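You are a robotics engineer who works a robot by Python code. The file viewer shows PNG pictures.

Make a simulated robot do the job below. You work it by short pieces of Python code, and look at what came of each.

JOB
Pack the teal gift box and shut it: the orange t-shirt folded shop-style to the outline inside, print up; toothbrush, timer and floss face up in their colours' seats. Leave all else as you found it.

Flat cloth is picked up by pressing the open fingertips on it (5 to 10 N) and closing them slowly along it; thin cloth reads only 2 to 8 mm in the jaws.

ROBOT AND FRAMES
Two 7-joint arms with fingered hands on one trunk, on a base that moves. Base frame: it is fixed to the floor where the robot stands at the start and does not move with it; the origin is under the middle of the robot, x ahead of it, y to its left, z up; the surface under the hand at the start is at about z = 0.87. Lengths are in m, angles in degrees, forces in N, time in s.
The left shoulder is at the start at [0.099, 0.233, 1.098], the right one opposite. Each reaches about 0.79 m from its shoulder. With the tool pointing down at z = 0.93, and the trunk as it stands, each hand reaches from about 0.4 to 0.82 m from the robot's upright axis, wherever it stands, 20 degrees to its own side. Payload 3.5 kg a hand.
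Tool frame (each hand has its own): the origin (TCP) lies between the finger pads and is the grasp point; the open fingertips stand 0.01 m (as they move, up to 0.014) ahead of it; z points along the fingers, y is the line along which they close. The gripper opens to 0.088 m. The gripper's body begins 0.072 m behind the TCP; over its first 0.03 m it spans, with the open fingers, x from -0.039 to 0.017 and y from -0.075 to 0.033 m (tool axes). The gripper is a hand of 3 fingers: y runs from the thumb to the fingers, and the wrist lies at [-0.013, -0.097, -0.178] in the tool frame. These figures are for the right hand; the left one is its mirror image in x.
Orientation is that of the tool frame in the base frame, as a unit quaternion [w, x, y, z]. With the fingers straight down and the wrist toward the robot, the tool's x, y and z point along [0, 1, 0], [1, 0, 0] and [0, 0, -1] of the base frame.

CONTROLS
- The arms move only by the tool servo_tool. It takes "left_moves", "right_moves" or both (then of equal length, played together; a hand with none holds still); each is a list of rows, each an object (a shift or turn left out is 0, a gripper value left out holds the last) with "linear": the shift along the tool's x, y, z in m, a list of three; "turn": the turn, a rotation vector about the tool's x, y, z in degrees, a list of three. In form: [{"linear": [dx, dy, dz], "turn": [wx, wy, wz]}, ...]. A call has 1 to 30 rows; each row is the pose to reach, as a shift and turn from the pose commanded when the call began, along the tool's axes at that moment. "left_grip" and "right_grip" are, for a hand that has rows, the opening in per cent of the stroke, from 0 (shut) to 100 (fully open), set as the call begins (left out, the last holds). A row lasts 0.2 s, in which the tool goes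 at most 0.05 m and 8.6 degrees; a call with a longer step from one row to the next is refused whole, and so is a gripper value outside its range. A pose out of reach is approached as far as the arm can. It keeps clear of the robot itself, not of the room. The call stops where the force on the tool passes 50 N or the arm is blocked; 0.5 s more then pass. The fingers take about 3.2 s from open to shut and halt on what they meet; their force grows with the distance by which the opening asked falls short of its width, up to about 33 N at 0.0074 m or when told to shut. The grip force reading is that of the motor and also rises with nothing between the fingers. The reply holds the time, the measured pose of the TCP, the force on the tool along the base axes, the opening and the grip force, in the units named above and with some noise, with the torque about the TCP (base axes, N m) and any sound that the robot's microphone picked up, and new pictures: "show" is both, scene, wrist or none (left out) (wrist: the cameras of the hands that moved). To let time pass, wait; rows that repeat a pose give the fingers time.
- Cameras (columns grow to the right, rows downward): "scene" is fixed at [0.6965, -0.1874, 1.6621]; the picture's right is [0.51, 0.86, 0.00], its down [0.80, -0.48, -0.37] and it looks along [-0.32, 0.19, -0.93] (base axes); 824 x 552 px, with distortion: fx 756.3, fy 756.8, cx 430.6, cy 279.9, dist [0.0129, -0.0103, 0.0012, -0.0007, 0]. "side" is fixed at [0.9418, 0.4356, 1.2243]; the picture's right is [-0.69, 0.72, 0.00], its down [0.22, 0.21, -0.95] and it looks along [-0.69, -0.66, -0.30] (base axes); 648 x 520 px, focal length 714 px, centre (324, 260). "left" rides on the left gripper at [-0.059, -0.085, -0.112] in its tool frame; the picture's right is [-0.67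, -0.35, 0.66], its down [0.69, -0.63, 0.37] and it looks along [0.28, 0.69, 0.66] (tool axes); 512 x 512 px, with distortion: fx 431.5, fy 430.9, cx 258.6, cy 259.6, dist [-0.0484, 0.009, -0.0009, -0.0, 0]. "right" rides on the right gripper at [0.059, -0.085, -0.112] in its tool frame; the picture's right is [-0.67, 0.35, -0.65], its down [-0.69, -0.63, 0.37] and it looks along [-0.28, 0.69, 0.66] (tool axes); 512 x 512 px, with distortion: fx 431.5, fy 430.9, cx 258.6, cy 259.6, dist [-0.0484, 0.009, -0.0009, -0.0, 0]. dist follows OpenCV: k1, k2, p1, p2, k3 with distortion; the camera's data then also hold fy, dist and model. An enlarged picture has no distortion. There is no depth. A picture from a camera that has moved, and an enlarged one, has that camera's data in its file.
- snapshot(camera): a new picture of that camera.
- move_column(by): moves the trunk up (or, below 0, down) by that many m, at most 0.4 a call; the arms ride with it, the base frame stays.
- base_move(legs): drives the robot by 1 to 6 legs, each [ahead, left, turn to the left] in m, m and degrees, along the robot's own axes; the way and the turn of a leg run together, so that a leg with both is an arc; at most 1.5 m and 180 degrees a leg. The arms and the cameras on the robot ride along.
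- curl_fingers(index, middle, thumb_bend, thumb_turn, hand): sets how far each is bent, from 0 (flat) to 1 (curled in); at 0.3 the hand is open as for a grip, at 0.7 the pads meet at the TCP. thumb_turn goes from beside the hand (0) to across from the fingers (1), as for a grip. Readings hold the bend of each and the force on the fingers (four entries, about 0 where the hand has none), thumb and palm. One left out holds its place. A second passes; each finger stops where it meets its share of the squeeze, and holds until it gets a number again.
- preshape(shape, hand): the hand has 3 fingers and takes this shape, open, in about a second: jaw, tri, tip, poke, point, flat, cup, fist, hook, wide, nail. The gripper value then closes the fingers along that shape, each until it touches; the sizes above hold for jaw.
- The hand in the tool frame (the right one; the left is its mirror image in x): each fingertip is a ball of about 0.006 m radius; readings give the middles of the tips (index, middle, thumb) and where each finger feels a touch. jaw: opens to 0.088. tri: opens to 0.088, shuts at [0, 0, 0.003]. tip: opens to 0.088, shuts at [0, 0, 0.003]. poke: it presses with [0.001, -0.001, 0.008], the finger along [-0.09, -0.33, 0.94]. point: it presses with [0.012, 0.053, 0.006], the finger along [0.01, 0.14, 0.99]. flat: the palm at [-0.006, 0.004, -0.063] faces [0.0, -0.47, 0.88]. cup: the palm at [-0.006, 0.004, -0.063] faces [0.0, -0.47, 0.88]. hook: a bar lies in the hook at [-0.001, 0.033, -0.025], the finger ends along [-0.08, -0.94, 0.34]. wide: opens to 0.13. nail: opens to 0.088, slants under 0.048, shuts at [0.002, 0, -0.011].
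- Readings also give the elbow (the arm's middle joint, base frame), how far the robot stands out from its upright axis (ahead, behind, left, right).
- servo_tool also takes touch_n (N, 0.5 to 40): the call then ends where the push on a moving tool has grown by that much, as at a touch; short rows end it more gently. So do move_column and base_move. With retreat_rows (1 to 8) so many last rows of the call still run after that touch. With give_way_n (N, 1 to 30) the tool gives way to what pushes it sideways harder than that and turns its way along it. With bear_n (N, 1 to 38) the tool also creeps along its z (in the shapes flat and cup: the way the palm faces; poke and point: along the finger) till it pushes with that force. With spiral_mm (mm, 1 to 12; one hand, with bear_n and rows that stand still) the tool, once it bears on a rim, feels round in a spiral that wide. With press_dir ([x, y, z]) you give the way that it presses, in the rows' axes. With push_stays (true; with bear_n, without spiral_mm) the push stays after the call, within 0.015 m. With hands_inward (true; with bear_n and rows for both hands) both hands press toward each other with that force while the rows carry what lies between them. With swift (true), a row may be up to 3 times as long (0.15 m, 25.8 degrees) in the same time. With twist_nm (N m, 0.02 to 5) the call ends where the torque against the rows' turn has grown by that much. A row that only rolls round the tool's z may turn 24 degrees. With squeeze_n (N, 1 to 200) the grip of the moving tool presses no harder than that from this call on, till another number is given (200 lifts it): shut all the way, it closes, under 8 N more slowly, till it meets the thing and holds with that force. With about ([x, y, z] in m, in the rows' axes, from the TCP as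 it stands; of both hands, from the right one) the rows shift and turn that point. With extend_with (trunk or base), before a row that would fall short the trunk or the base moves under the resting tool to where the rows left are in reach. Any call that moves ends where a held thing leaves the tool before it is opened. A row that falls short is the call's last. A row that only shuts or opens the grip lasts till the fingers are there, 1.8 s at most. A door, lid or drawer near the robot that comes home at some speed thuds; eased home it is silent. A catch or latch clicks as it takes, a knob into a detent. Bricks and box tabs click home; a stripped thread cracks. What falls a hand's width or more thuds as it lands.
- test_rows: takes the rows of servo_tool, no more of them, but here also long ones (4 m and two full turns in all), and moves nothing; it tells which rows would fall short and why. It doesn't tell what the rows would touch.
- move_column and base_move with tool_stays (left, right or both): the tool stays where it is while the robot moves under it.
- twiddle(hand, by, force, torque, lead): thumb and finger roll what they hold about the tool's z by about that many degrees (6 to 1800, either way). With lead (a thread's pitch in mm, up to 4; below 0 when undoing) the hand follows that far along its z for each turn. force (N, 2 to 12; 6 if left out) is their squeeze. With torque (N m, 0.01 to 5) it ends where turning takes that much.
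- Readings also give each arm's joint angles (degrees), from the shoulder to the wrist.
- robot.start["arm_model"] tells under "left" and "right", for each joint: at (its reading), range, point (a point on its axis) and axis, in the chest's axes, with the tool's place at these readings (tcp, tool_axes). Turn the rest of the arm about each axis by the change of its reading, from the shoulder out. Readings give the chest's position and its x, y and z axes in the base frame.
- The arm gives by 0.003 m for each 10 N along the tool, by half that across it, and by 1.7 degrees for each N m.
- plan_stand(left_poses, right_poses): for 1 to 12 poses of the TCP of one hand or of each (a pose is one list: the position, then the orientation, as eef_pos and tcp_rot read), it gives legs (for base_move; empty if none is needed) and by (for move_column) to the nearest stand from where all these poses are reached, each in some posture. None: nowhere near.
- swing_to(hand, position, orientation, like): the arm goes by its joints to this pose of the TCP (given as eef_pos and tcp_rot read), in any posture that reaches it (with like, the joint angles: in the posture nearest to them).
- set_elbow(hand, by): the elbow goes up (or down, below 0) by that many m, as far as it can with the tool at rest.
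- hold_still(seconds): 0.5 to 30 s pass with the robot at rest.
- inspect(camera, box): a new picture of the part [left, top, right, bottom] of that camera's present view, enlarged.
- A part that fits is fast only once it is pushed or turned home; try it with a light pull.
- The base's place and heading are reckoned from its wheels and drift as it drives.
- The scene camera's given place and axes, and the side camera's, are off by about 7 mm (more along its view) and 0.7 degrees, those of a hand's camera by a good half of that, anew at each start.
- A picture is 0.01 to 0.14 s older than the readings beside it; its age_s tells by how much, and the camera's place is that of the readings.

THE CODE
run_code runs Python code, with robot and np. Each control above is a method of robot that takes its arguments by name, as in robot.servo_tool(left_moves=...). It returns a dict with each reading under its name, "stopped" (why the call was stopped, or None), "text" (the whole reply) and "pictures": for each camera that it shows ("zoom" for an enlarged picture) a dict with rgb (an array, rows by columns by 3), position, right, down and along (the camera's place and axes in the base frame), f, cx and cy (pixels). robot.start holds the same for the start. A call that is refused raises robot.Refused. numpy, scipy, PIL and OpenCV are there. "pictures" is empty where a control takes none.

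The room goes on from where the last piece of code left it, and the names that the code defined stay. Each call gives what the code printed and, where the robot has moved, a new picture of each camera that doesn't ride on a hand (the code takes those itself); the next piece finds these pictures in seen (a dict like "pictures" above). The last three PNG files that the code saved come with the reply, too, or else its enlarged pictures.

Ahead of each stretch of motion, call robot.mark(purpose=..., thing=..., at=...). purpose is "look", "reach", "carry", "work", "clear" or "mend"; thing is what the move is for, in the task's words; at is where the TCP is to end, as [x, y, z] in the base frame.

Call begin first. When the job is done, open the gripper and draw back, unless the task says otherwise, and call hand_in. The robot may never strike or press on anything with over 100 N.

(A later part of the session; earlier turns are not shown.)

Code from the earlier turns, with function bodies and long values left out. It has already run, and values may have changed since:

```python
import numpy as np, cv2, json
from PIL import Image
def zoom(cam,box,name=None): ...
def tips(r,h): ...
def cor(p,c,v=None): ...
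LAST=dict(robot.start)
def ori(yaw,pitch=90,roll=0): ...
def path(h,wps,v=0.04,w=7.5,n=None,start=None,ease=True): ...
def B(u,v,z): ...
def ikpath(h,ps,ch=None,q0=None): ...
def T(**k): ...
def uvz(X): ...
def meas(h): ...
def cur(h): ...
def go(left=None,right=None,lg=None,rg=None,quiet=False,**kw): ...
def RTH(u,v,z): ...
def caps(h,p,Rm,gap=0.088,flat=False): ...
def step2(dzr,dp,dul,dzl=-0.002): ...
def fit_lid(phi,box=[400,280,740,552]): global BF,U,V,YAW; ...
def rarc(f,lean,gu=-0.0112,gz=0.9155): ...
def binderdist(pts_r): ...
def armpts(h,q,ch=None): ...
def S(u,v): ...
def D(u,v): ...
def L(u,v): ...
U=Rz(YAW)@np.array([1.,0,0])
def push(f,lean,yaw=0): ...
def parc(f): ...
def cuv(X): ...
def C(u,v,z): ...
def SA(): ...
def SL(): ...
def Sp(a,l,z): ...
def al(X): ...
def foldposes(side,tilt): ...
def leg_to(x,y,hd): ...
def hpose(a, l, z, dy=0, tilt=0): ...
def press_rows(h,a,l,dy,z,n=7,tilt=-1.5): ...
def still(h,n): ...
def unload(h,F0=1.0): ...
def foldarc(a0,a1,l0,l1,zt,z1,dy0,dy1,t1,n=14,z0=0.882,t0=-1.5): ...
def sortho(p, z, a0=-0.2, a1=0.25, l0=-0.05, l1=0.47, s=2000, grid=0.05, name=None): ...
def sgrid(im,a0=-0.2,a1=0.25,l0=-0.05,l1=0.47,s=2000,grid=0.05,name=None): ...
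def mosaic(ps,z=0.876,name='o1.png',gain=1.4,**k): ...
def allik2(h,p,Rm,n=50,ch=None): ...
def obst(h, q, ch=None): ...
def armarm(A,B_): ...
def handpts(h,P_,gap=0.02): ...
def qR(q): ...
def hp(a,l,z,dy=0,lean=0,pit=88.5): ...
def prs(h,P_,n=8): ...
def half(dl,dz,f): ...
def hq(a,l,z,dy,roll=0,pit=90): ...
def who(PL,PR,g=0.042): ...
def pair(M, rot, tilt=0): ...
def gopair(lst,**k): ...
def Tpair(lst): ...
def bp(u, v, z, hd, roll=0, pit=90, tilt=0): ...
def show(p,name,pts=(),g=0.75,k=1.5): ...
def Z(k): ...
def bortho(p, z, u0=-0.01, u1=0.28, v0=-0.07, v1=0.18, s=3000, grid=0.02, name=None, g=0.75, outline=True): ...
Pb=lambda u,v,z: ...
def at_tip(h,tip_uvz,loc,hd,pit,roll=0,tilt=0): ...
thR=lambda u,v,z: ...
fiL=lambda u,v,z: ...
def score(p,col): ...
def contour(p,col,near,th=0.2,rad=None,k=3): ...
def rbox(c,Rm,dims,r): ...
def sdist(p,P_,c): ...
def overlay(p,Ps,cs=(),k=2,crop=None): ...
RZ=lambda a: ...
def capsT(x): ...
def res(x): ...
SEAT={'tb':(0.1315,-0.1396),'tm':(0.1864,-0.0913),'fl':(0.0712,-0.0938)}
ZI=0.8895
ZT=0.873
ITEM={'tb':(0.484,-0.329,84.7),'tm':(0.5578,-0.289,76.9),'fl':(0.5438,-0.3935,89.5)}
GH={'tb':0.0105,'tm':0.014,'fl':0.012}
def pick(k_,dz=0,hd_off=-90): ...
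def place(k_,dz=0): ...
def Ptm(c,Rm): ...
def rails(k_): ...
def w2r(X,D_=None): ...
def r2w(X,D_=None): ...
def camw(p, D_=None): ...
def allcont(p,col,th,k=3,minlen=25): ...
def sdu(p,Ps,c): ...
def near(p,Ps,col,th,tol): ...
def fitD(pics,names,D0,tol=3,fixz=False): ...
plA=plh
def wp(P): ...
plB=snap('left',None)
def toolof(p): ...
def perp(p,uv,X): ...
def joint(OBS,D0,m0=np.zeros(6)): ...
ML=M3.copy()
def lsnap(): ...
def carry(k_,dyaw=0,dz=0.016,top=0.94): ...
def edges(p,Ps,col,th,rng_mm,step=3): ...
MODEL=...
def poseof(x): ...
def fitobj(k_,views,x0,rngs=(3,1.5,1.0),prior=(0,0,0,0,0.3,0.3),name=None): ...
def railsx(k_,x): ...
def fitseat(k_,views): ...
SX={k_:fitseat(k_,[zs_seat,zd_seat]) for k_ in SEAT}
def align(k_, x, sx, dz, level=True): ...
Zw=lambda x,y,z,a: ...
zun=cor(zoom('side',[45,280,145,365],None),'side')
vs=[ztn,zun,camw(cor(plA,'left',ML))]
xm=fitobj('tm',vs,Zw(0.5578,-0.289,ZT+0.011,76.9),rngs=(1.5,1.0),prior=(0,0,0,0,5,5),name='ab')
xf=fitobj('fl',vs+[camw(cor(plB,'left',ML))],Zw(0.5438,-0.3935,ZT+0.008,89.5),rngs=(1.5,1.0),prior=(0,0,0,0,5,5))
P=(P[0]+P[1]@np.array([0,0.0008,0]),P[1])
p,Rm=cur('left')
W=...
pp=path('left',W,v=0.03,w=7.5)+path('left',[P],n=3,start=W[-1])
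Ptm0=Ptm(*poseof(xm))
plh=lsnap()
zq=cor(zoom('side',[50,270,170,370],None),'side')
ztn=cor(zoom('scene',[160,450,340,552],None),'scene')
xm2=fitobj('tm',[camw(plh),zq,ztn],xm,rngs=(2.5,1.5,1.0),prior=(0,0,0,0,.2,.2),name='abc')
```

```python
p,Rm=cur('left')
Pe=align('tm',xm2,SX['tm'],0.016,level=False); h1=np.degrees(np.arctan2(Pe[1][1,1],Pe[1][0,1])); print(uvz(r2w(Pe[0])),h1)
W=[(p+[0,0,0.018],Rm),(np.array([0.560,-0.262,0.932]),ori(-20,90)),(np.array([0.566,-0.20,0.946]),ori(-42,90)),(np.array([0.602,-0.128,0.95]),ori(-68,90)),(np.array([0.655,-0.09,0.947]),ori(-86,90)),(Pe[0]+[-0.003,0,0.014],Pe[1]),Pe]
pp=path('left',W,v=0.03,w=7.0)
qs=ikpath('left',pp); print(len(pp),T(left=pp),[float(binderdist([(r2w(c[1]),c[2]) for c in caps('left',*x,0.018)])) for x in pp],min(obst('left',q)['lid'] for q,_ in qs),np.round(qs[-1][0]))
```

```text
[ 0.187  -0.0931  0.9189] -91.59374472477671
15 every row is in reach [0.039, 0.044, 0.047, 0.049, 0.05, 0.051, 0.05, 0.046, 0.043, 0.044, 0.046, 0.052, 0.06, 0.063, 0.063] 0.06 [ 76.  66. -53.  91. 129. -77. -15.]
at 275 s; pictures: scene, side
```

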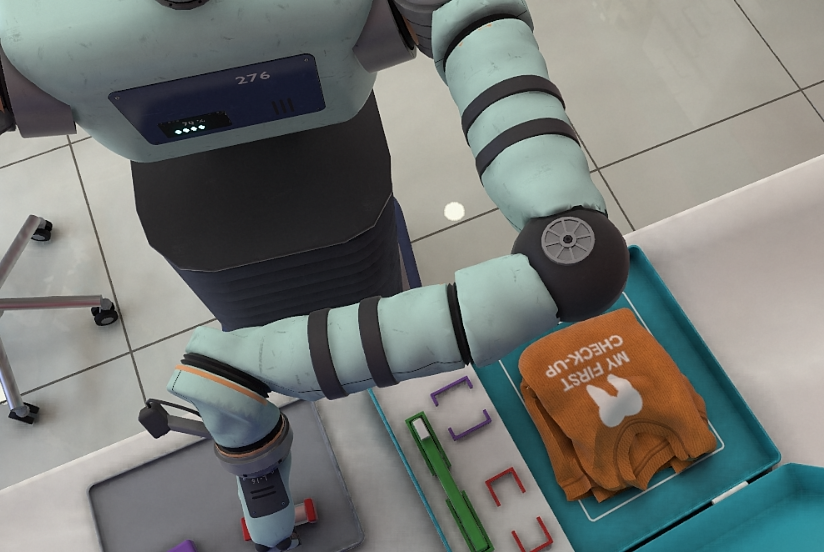

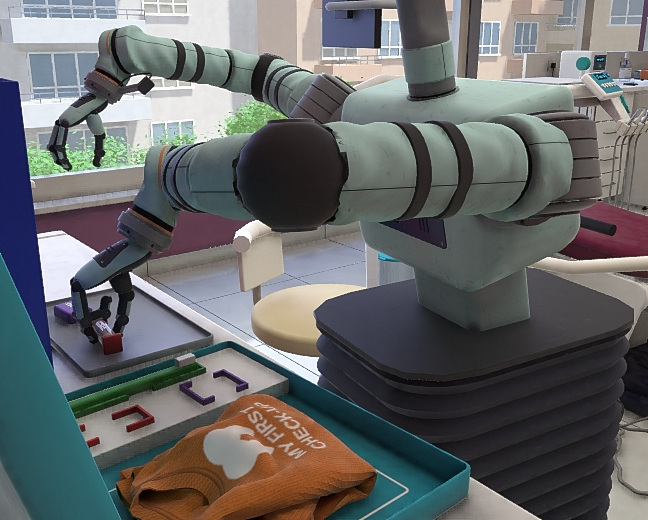

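```python
robot.mark(purpose='carry',thing='timer',at=[float(x) for x in Pe[0]-[0,0,0.016]])
r=go(left=pp)
plh=lsnap(); zq=cor(zoom('side',[60,350,200,470],None),'side'); zq1=cor(zoom('scene',[440,440,600,552],None),'scene')
xm3=fitobj('tm',[camw(plh),zq,zq1],[*SEAT['tm'],ZI+0.0275,0,-1,1],rngs=(3,1.5,1.0),prior=(0,0,0,0,.2,.2),name='abc')
xm4=fitobj('tm',[zq,zq1],xm3,rngs=(1.0,),prior=(0,0,0,0,.2,.2))
```

```text
t 278.1 stopped: None
  left [ 0.6778 -0.083   0.9193] F [0.2, 0.2, 0.7] gap 0.0143 grip 7.9 ff [7.2, 0.0, 0.1, 0.1, 7.1, 0.1] q [75.7, 66.4, -52.0, 92.5, 129.0, -77.5, -14.5]
  > left_touch: [[-0.0015, 0.0089, 0.0026], -, [-0.0014, -0.0102, 0.0008]]
  > left joints allow a turn about the tool's z of: [60.0, -170.0]
tm uvz [ 0.1853 -0.0911  0.9183] yaw,pitch,roll [2.56 0.19 1.42] med 0.17 [65, 91, 148]
tm uvz [ 0.1853 -0.0911  0.9184] yaw,pitch,roll [2.65 0.38 1.61] med 0.11 [92, 147]
at 278 s; pictures: scene, side, a.png, b.png, c.png
```

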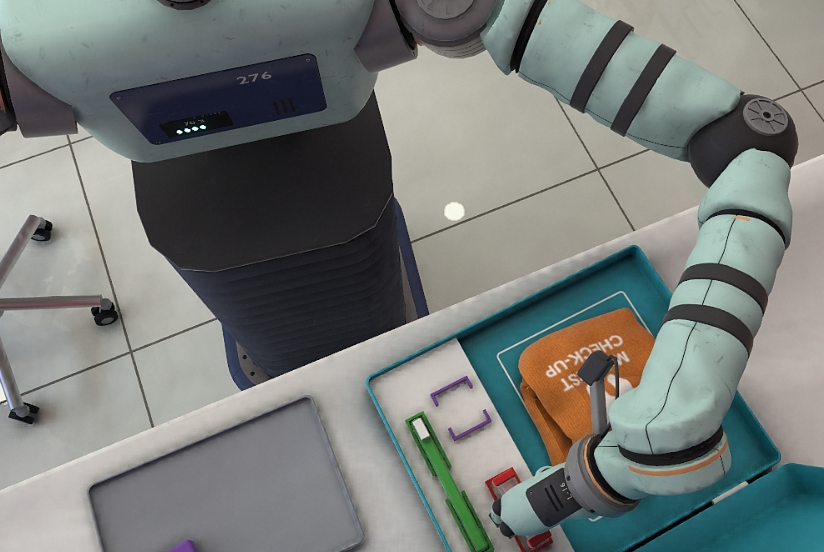

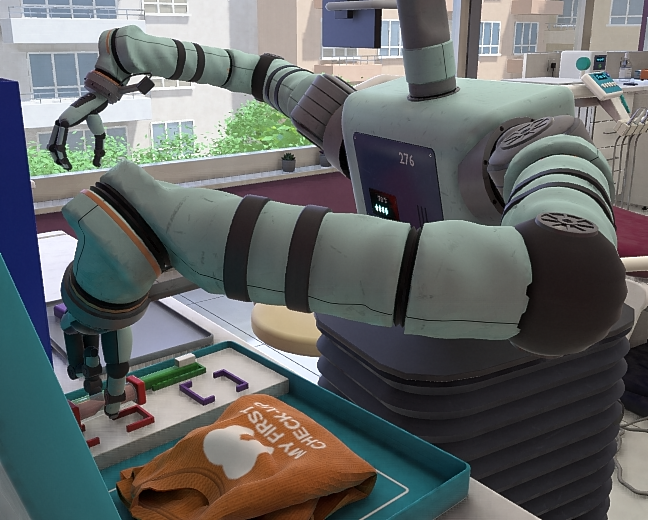

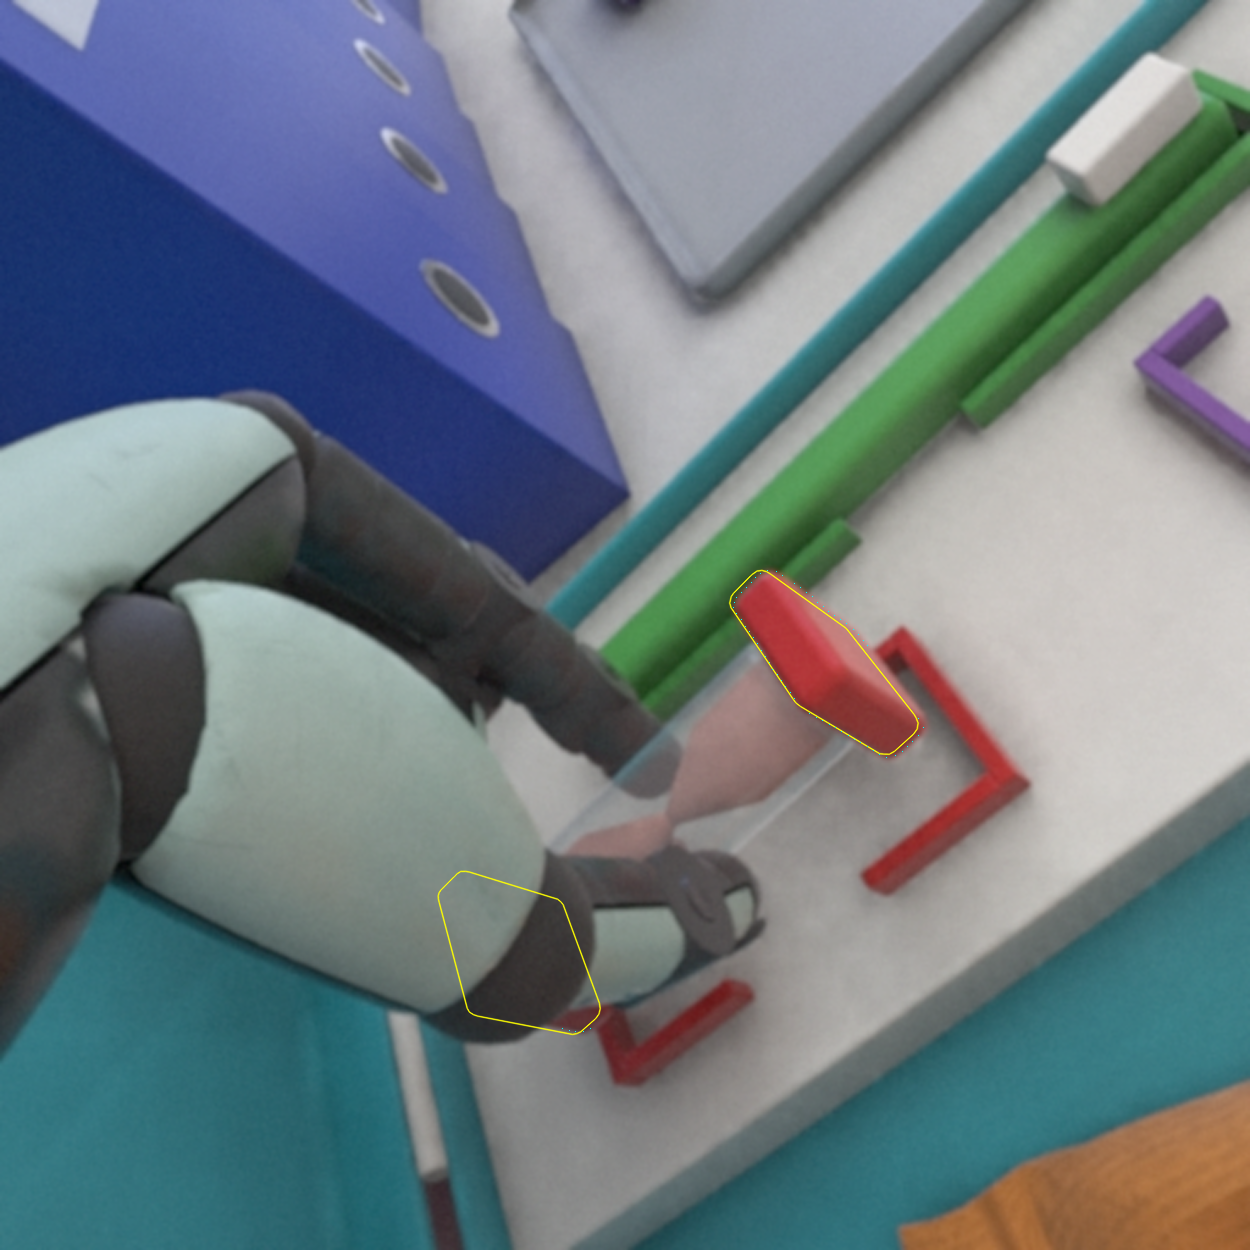

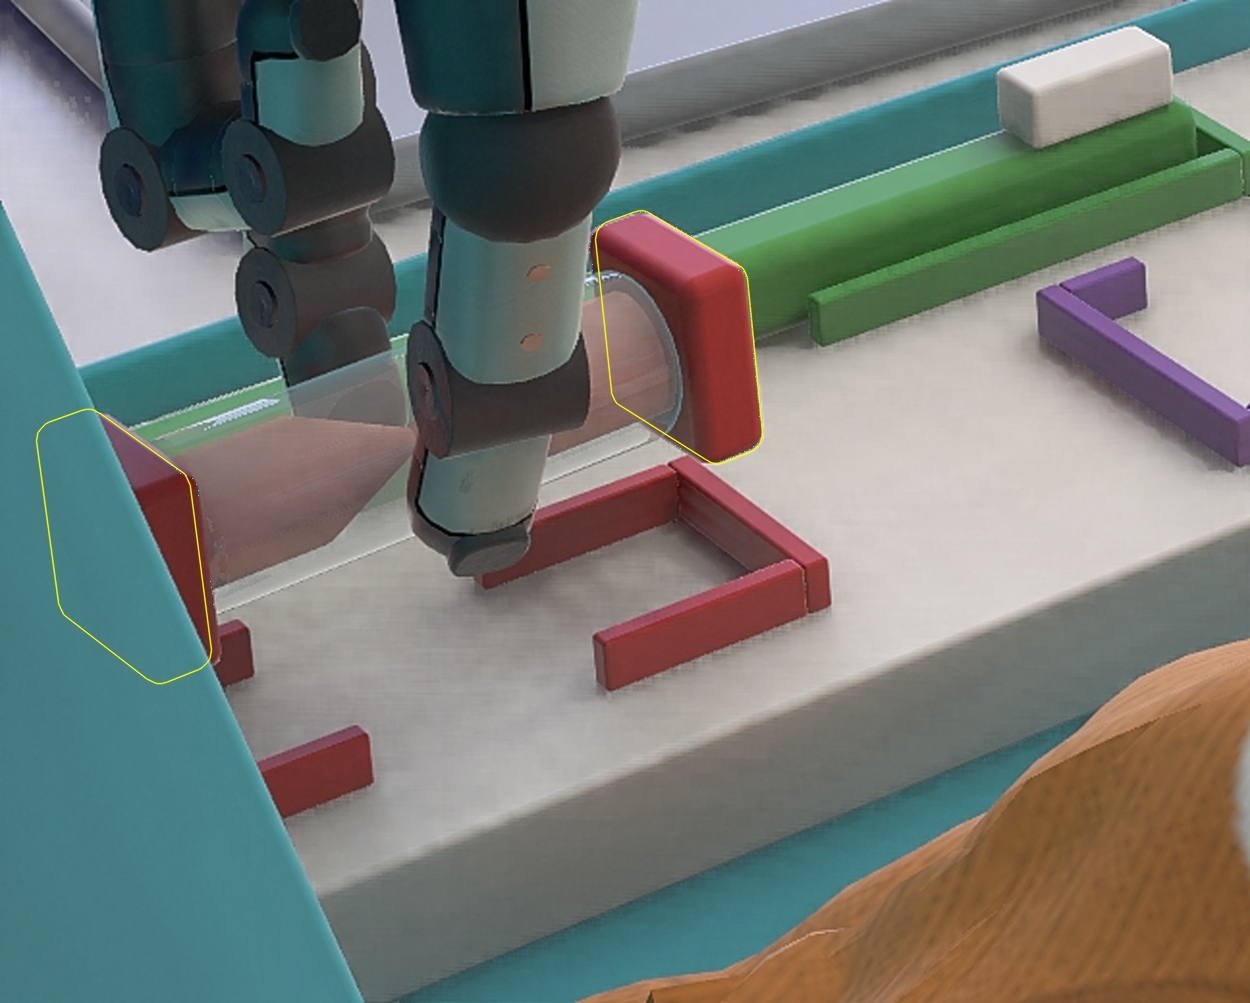

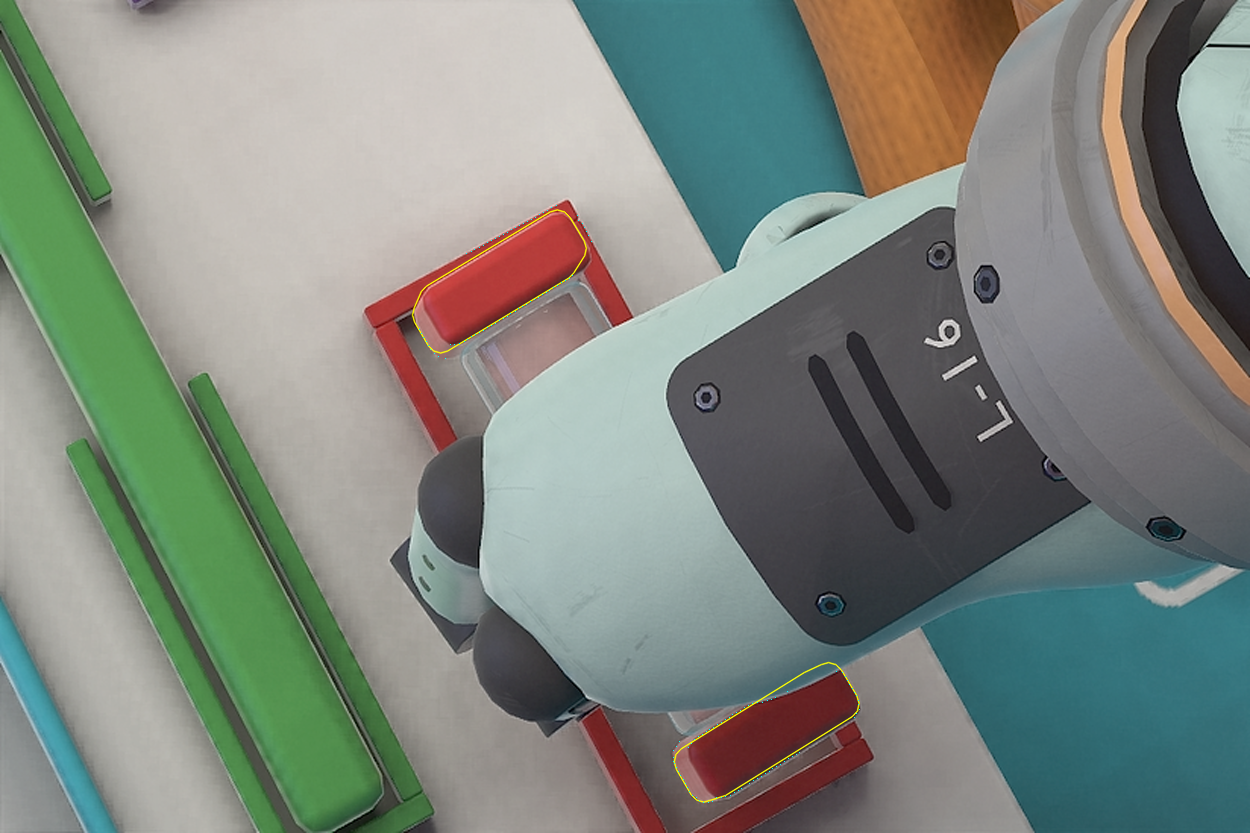

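```python
xa=(xm3+xm4)/2
P1=align('tm',xa,SX['tm'],0.0085,level=False); P2=align('tm',xa,SX['tm'],0.0004,level=False); print(P2[0]-cur('left')[0])
r=go(left=path('left',[P1],n=3,ease=False)+path('left',[P2],n=3,start=P1))
plh=lsnap(); zq=cor(zoom('side',[60,350,200,470],None),'side'); zq1=cor(zoom('scene',[440,440,600,552],None),'scene')
Pst=Ptm(*poseof([*SEAT['tm'],ZI+0.0115,0.14,0,0]))
Image.fromarray(overlay(zq,Pst,k=2)).save('b.png'); show(zq1,'c.png',k=1.5)
```

```text
[ 0.001  -0.0004 -0.017 ]
t 279.5 stopped: None
  left [ 0.6794 -0.0837  0.903 ] F [0.0, 0.8, 0.9] gap 0.0143 grip 7.9 ff [7.0, 0.1, 0.0, 0.0, 7.1, 0.0] q [74.3, 64.7, -52.0, 90.7, 129.2, -78.0, -18.1]
  > left_touch: [[-0.0008, 0.0091, 0.0028], -, [-0.0004, -0.0098, 0.0015]]
  > left joints allow a turn about the tool's z of: [60.0, -180.0]
at 280 s; pictures: scene, side, b.png, c.png
```

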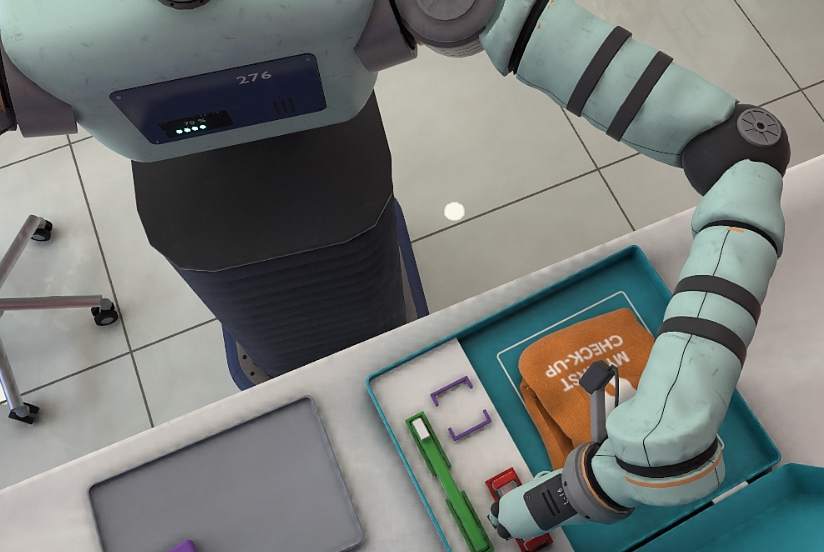

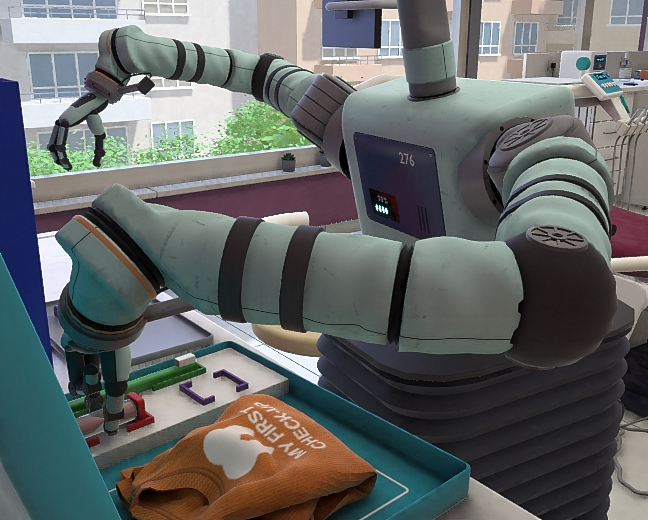

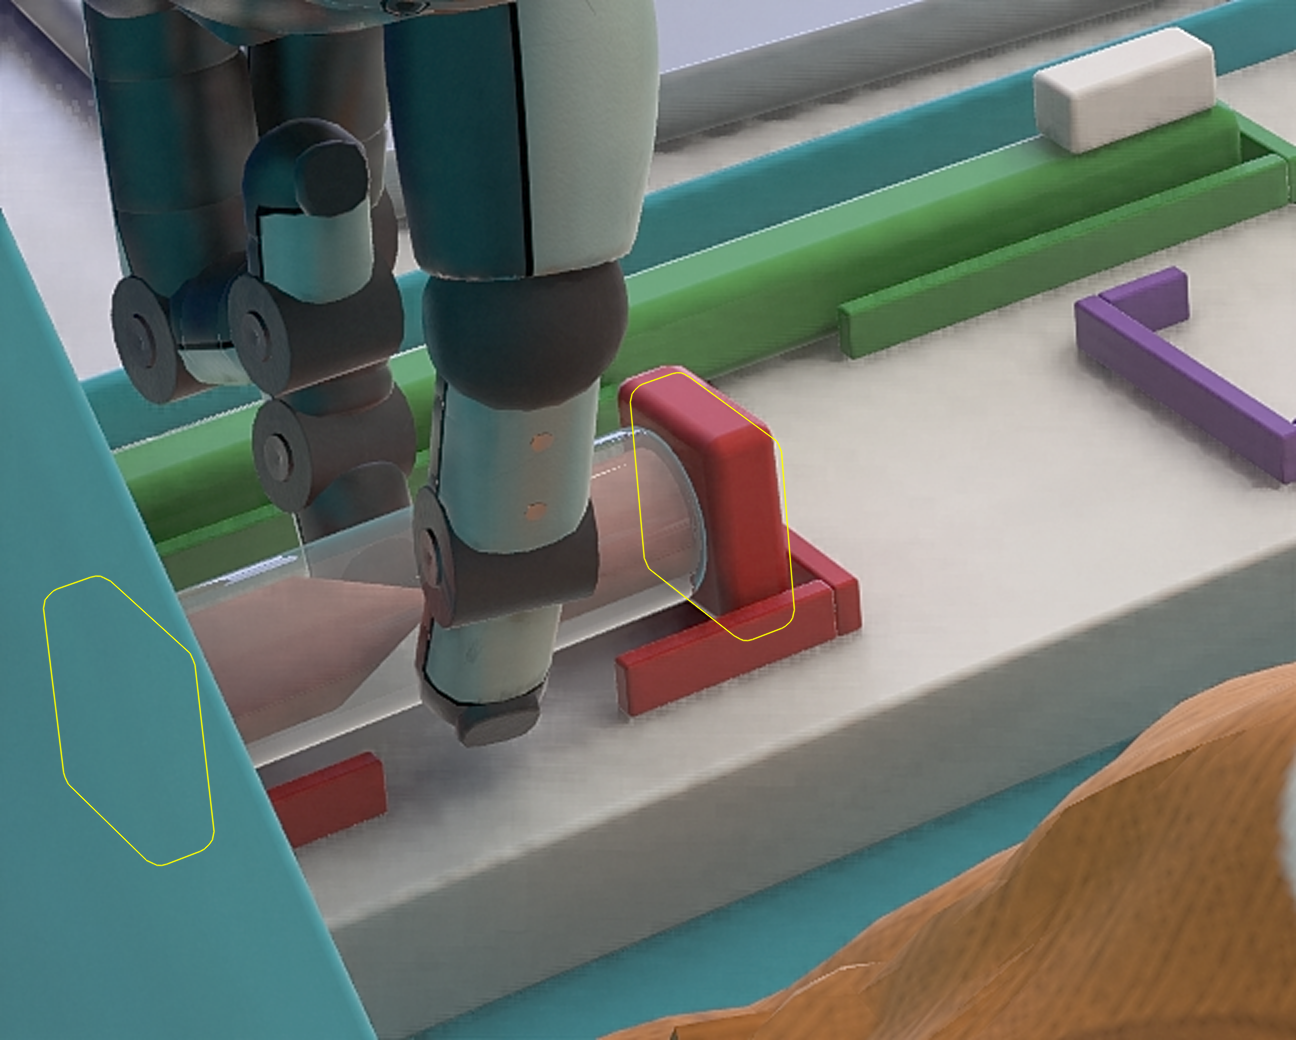

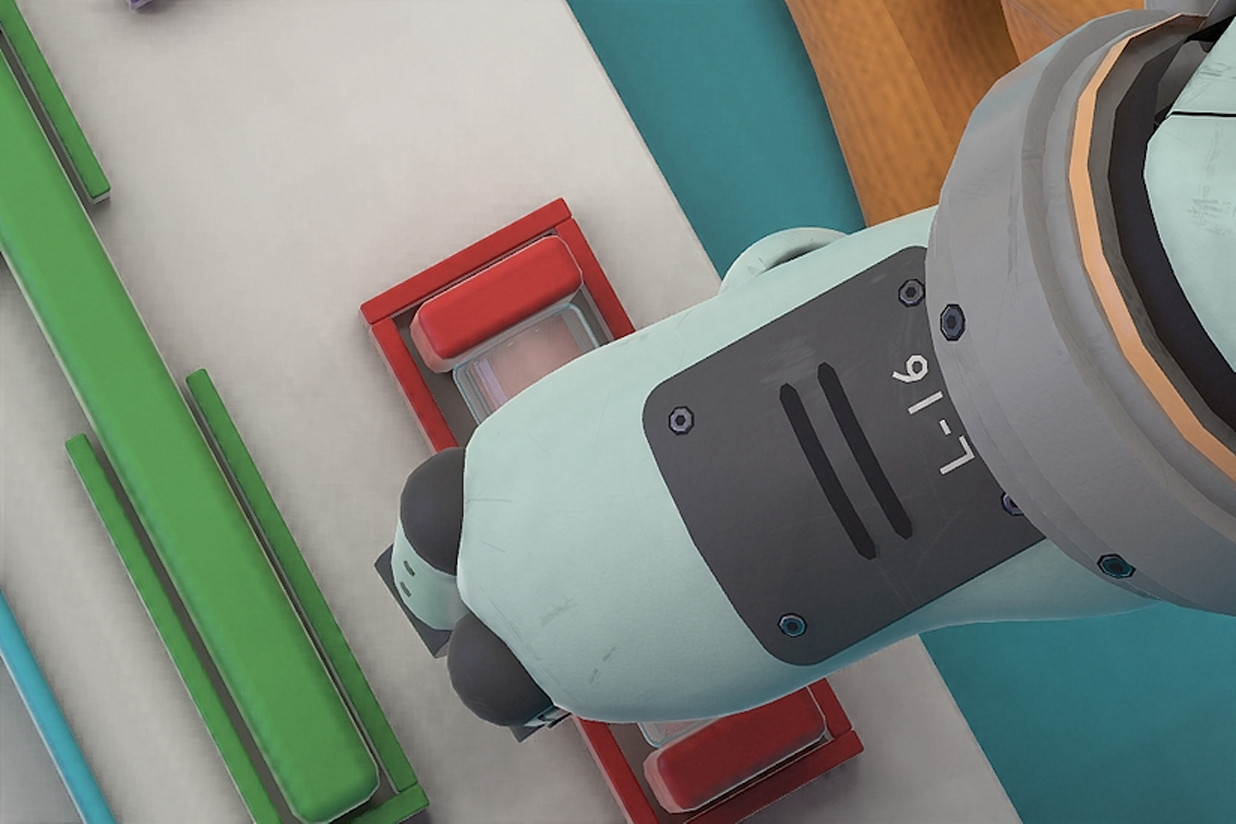

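```python
robot.mark(purpose='clear',thing='timer',at=[float(x) for x in cur('left')[0]+[0,0,0.03]])
r=go(left=still('left',1),lg=31)
GH['fl']=0.012
P=wp(pick('fl')); P=(P[0]+P[1]@np.array([0,0.001,0]),P[1]); p,Rm=cur('left')
W=[(p+[0,0,0.028],Rm),(np.array([0.655,-0.088,0.95]),ori(-86,90)),(np.array([0.60,-0.128,0.955]),ori(-68,90)),(np.array([0.560,-0.21,0.955]),ori(-42,90)),(np.array([0.546,-0.32,0.945]),ori(-14,90)),(P[0]+[0,0.008,0.040],ori(-2,90)),(P[0]+[0,0,0.022],P[1])]
p1=path('left',[W[0]],n=2,ease=False)
pp=path('left',W[1:],v=0.038,w=7.5,start=W[0])+path('left',[P],n=3,start=W[-1])
qs=ikpath('left',p1+pp); print(len(pp),T(left=p1+pp),[float(binderdist([(r2w(c[1]),c[2]) for c in caps('left',*x,0.048)])) for x in pp],np.round(qs[-1][0]))
print(armarm(armpts('left',qs[-1][0]),armpts('right',LAST['right_joint angles'])))
zq1=cor(zoom('scene',[440,440,600,552],'c.png'),'scene')
```

```text
t 281.0 stopped: None
  left [ 0.6794 -0.0837  0.9031] F [0.0, 0.8, 1.0] gap 0.0264 grip 0.0 ff [0.1, 0.1, 0.1, 0.0, 0.0, 0.0] q [74.3, 64.7, -52.0, 90.7, 129.1, -77.9, -18.0]
  > left joints allow a turn about the tool's z of: [60.0, -180.0]
18 every row is in reach [0.061, 0.057, 0.049, 0.045, 0.045, 0.049, 0.053, 0.055, 0.055, 0.055, 0.055, 0.052, 0.046, 0.043, 0.043, 0.043, 0.043, 0.043] [ 113.    6.  -88.   69.   98. -105.  140.]
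0.201
at 281 s; pictures: scene, side, c.png
```

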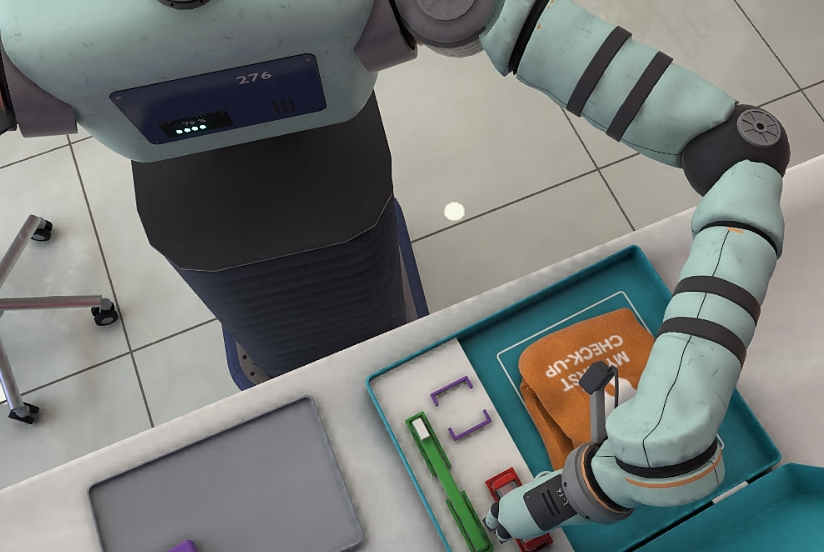

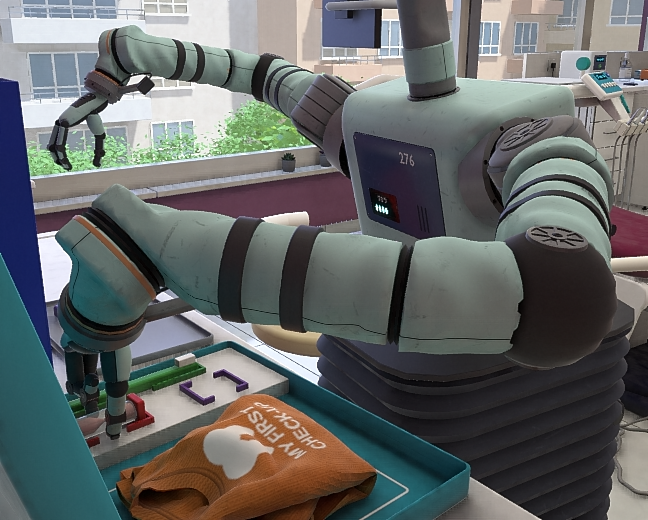

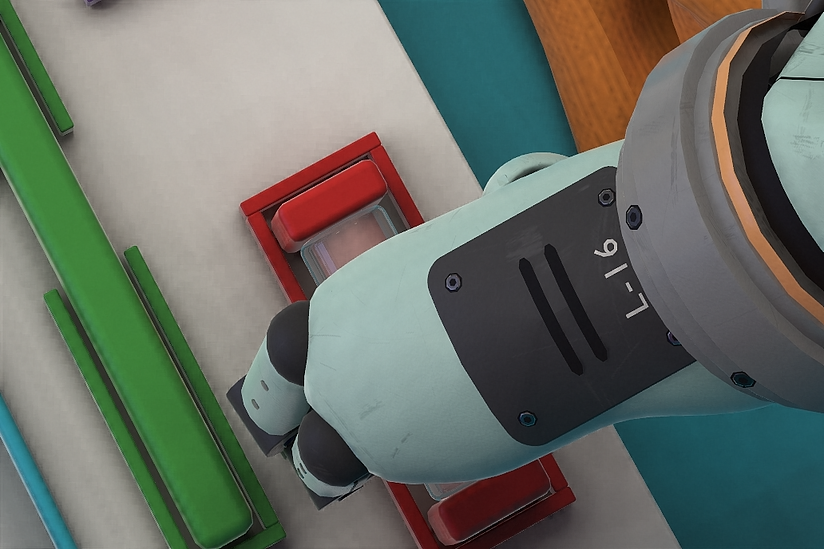

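```python
robot.mark(purpose='reach',thing='floss',at=[float(x) for x in P[0]])
r=go(left=p1+pp,lg=54)
print(r2w(meas('left')[0]),[r2w(t).round(4) for t in tips(LAST,'left')])
plh=lsnap()
Image.fromarray(overlay(camw(plh),MODEL['fl'][0](*poseof(np.r_[xf[:4],0,0])),k=2.4)).save('a.png')
zq=cor(zoom('side',[30,250,150,350],None),'side')
show(zq,'b.png',[r2w(t) for t in tips(LAST,'left')],k=2)
zq1=cor(zoom('scene',[370,390,610,552],'c.png'),'scene')
```

```text
t 285.3 stopped: None
  left [ 0.5494 -0.3887  0.8853] F [0.1, 1.1, 1.3] gap 0.0475 grip 0.0 ff [0.0, 0.0, 0.1, 0.1, 0.1, 0.1] q [113.4, 6.8, -88.0, 71.0, 98.7, -104.8, 140.6]
  > left joints allow a turn about the tool's z of: [140.0, -10.0]
[ 0.5449 -0.3924  0.8846] [array([ 0.5744, -0.393 ,  0.8811]), array([ 0.5417, -0.3838,  0.9242]), array([ 0.5146, -0.392 ,  0.8825])]
at 285 s; pictures: scene, side, a.png, b.png, c.png
```

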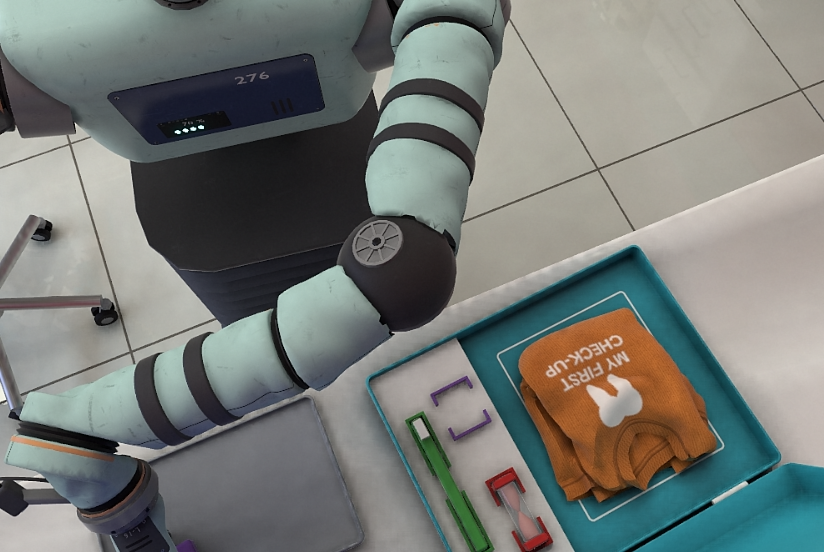

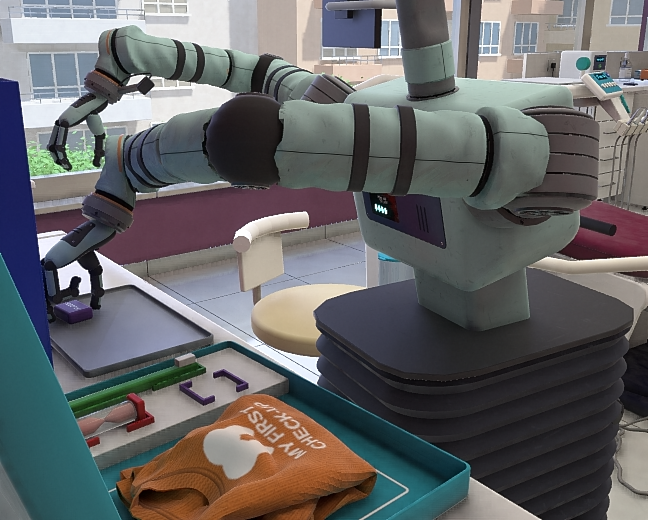

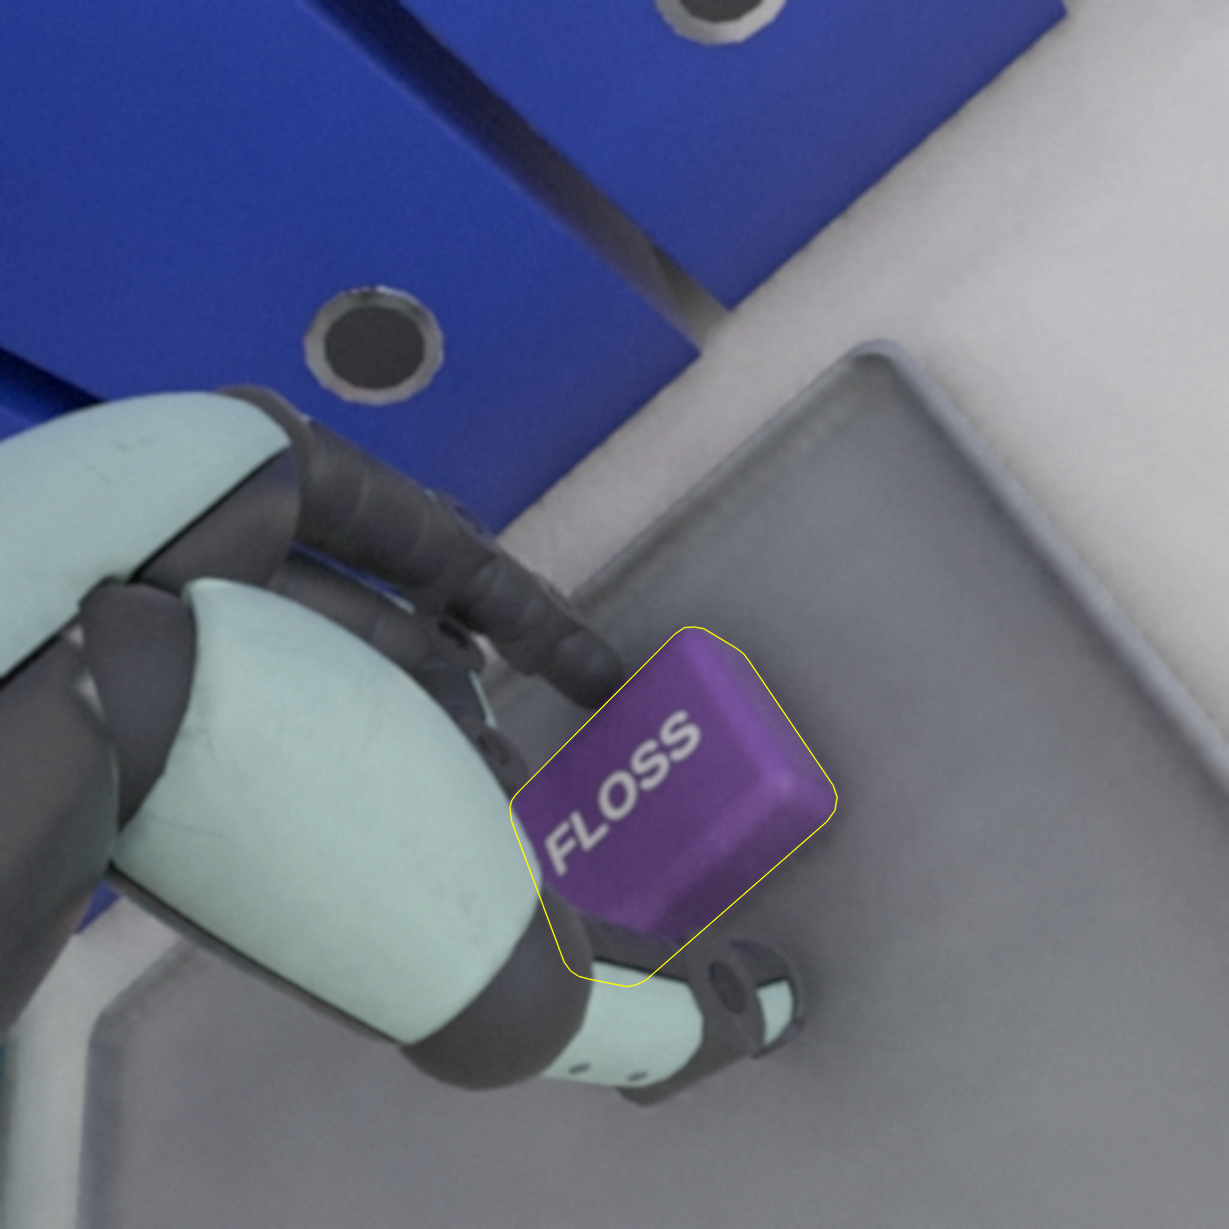

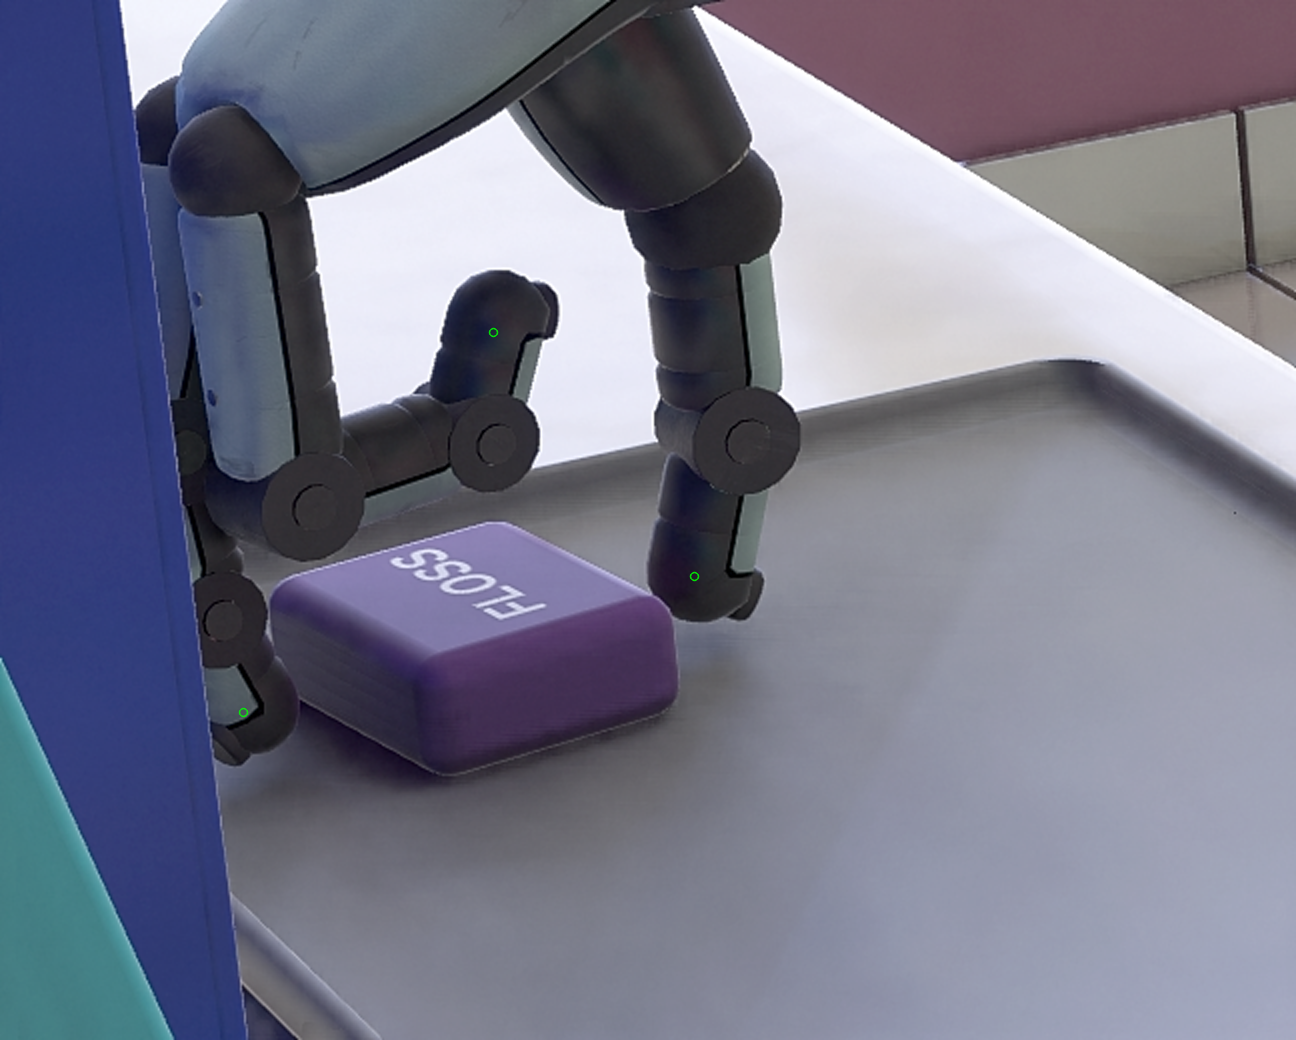

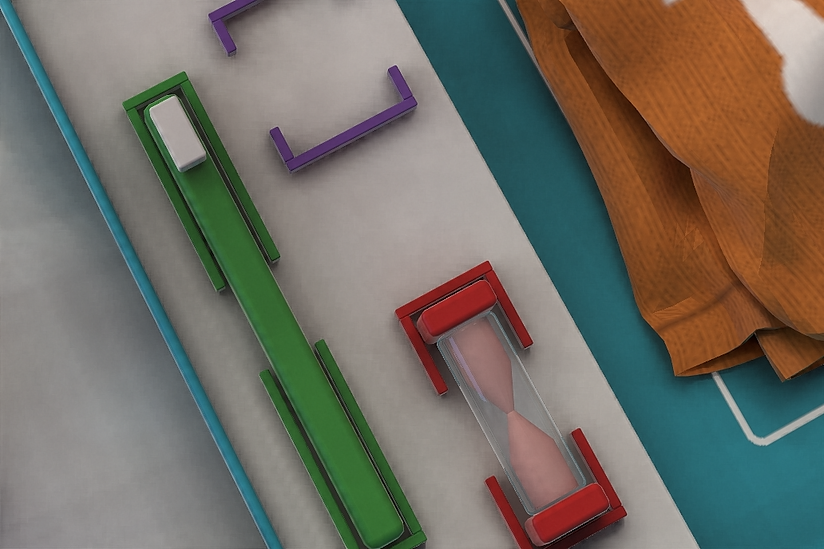

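```python
r=go(left=still('left',1),lg=0,squeeze_n=8)
if r['left_finger_gap']>0.027 and min(r['left_finger forces'][0],r['left_finger forces'][4])>3:
    p,Rm=cur('left')
    Pe=align('fl',np.r_[xf[:3],xf[3]-0.3,0,0],SX['fl'],0.02,level=False); Pe=(Pe[0]+0.0005*U,Pe[1]); print(uvz(r2w(Pe[0])))
    W=[(p+[0,0,0.018],Rm),(np.array([0.547,-0.36,0.928]),ori(-9,90)),(np.array([0.545,-0.27,0.945]),ori(-37,90)),(np.array([0.551,-0.17,0.95]),ori(-67,90)),(np.array([0.559,-0.098,0.948]),ori(-89,90)),(Pe[0]+[0,-0.002,0.014],Pe[1]),Pe]
    pp=path('left',W,v=0.033,w=7.0); msg=T(left=pp); print(len(pp),msg)
    if 'every row' in msg:
        robot.mark(purpose='carry',thing='floss',at=[float(x) for x in Pe[0]-[0,0,0.02]])
        r=go(left=pp)
        plh=lsnap(); zq=cor(zoom('side',[140,310,290,430],None),'side'); zq1=cor(zoom('scene',[380,350,550,470],None),'scene')
        xf3=fitobj('fl',[camw(plh),zq,zq1],[*SEAT['fl'],ZI+0.029,0,0,0],rngs=(3,1.5,1.0),prior=(0,0,0,0,.2,.2),name='abc')
        xf4=fitobj('fl',[zq,zq1],xf3,rngs=(1.0,),prior=(0,0,0,0,.2,.2))
```

```text
t 286.9 stopped: None
  left [ 0.5495 -0.3886  0.8855] F [0.2, 1.1, 1.4] gap 0.0293 grip 8.1 ff [7.0, 0.1, 0.0, 0.1, 7.1, 0.0] q [113.4, 6.9, -88.0, 71.0, 98.7, -104.8, 140.6]
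  > left_touch: [[0.0001, 0.0159, 0.0031], -, [-0.0001, -0.0182, 0.0024]]
  > left joints allow a turn about the tool's z of: [140.0, -10.0]
[ 0.0717 -0.0946  0.9222]
16 every row is in reach
t 290.5 stopped: None
  left [ 0.5635 -0.0764  0.9228] F [-0.7, 1.8, 0.6] gap 0.0282 grip 7.6 ff [7.1, 0.0, 0.0, 0.1, 7.1, 0.0] q [73.2, 78.6, -53.8, 120.9, 122.6, -65.8, -2.9]
  > left_touch: [[0.0002, 0.0158, 0.0039], -, [-0.001, -0.0183, 0.0024]]
  > left joints allow a turn about the tool's z of: [60.0, -110.0]
fl uvz [ 0.0713 -0.0919  0.9195] yaw,pitch,roll [ 1.4   1.04 -0.6 ] med 0.1 [66, 140, 59]
fl uvz [ 0.0714 -0.0919  0.9196] yaw,pitch,roll [ 1.59  1.1  -0.38] med 0.07 [139, 64]
at 291 s; pictures: scene, side, a.png, b.png, c.png
```

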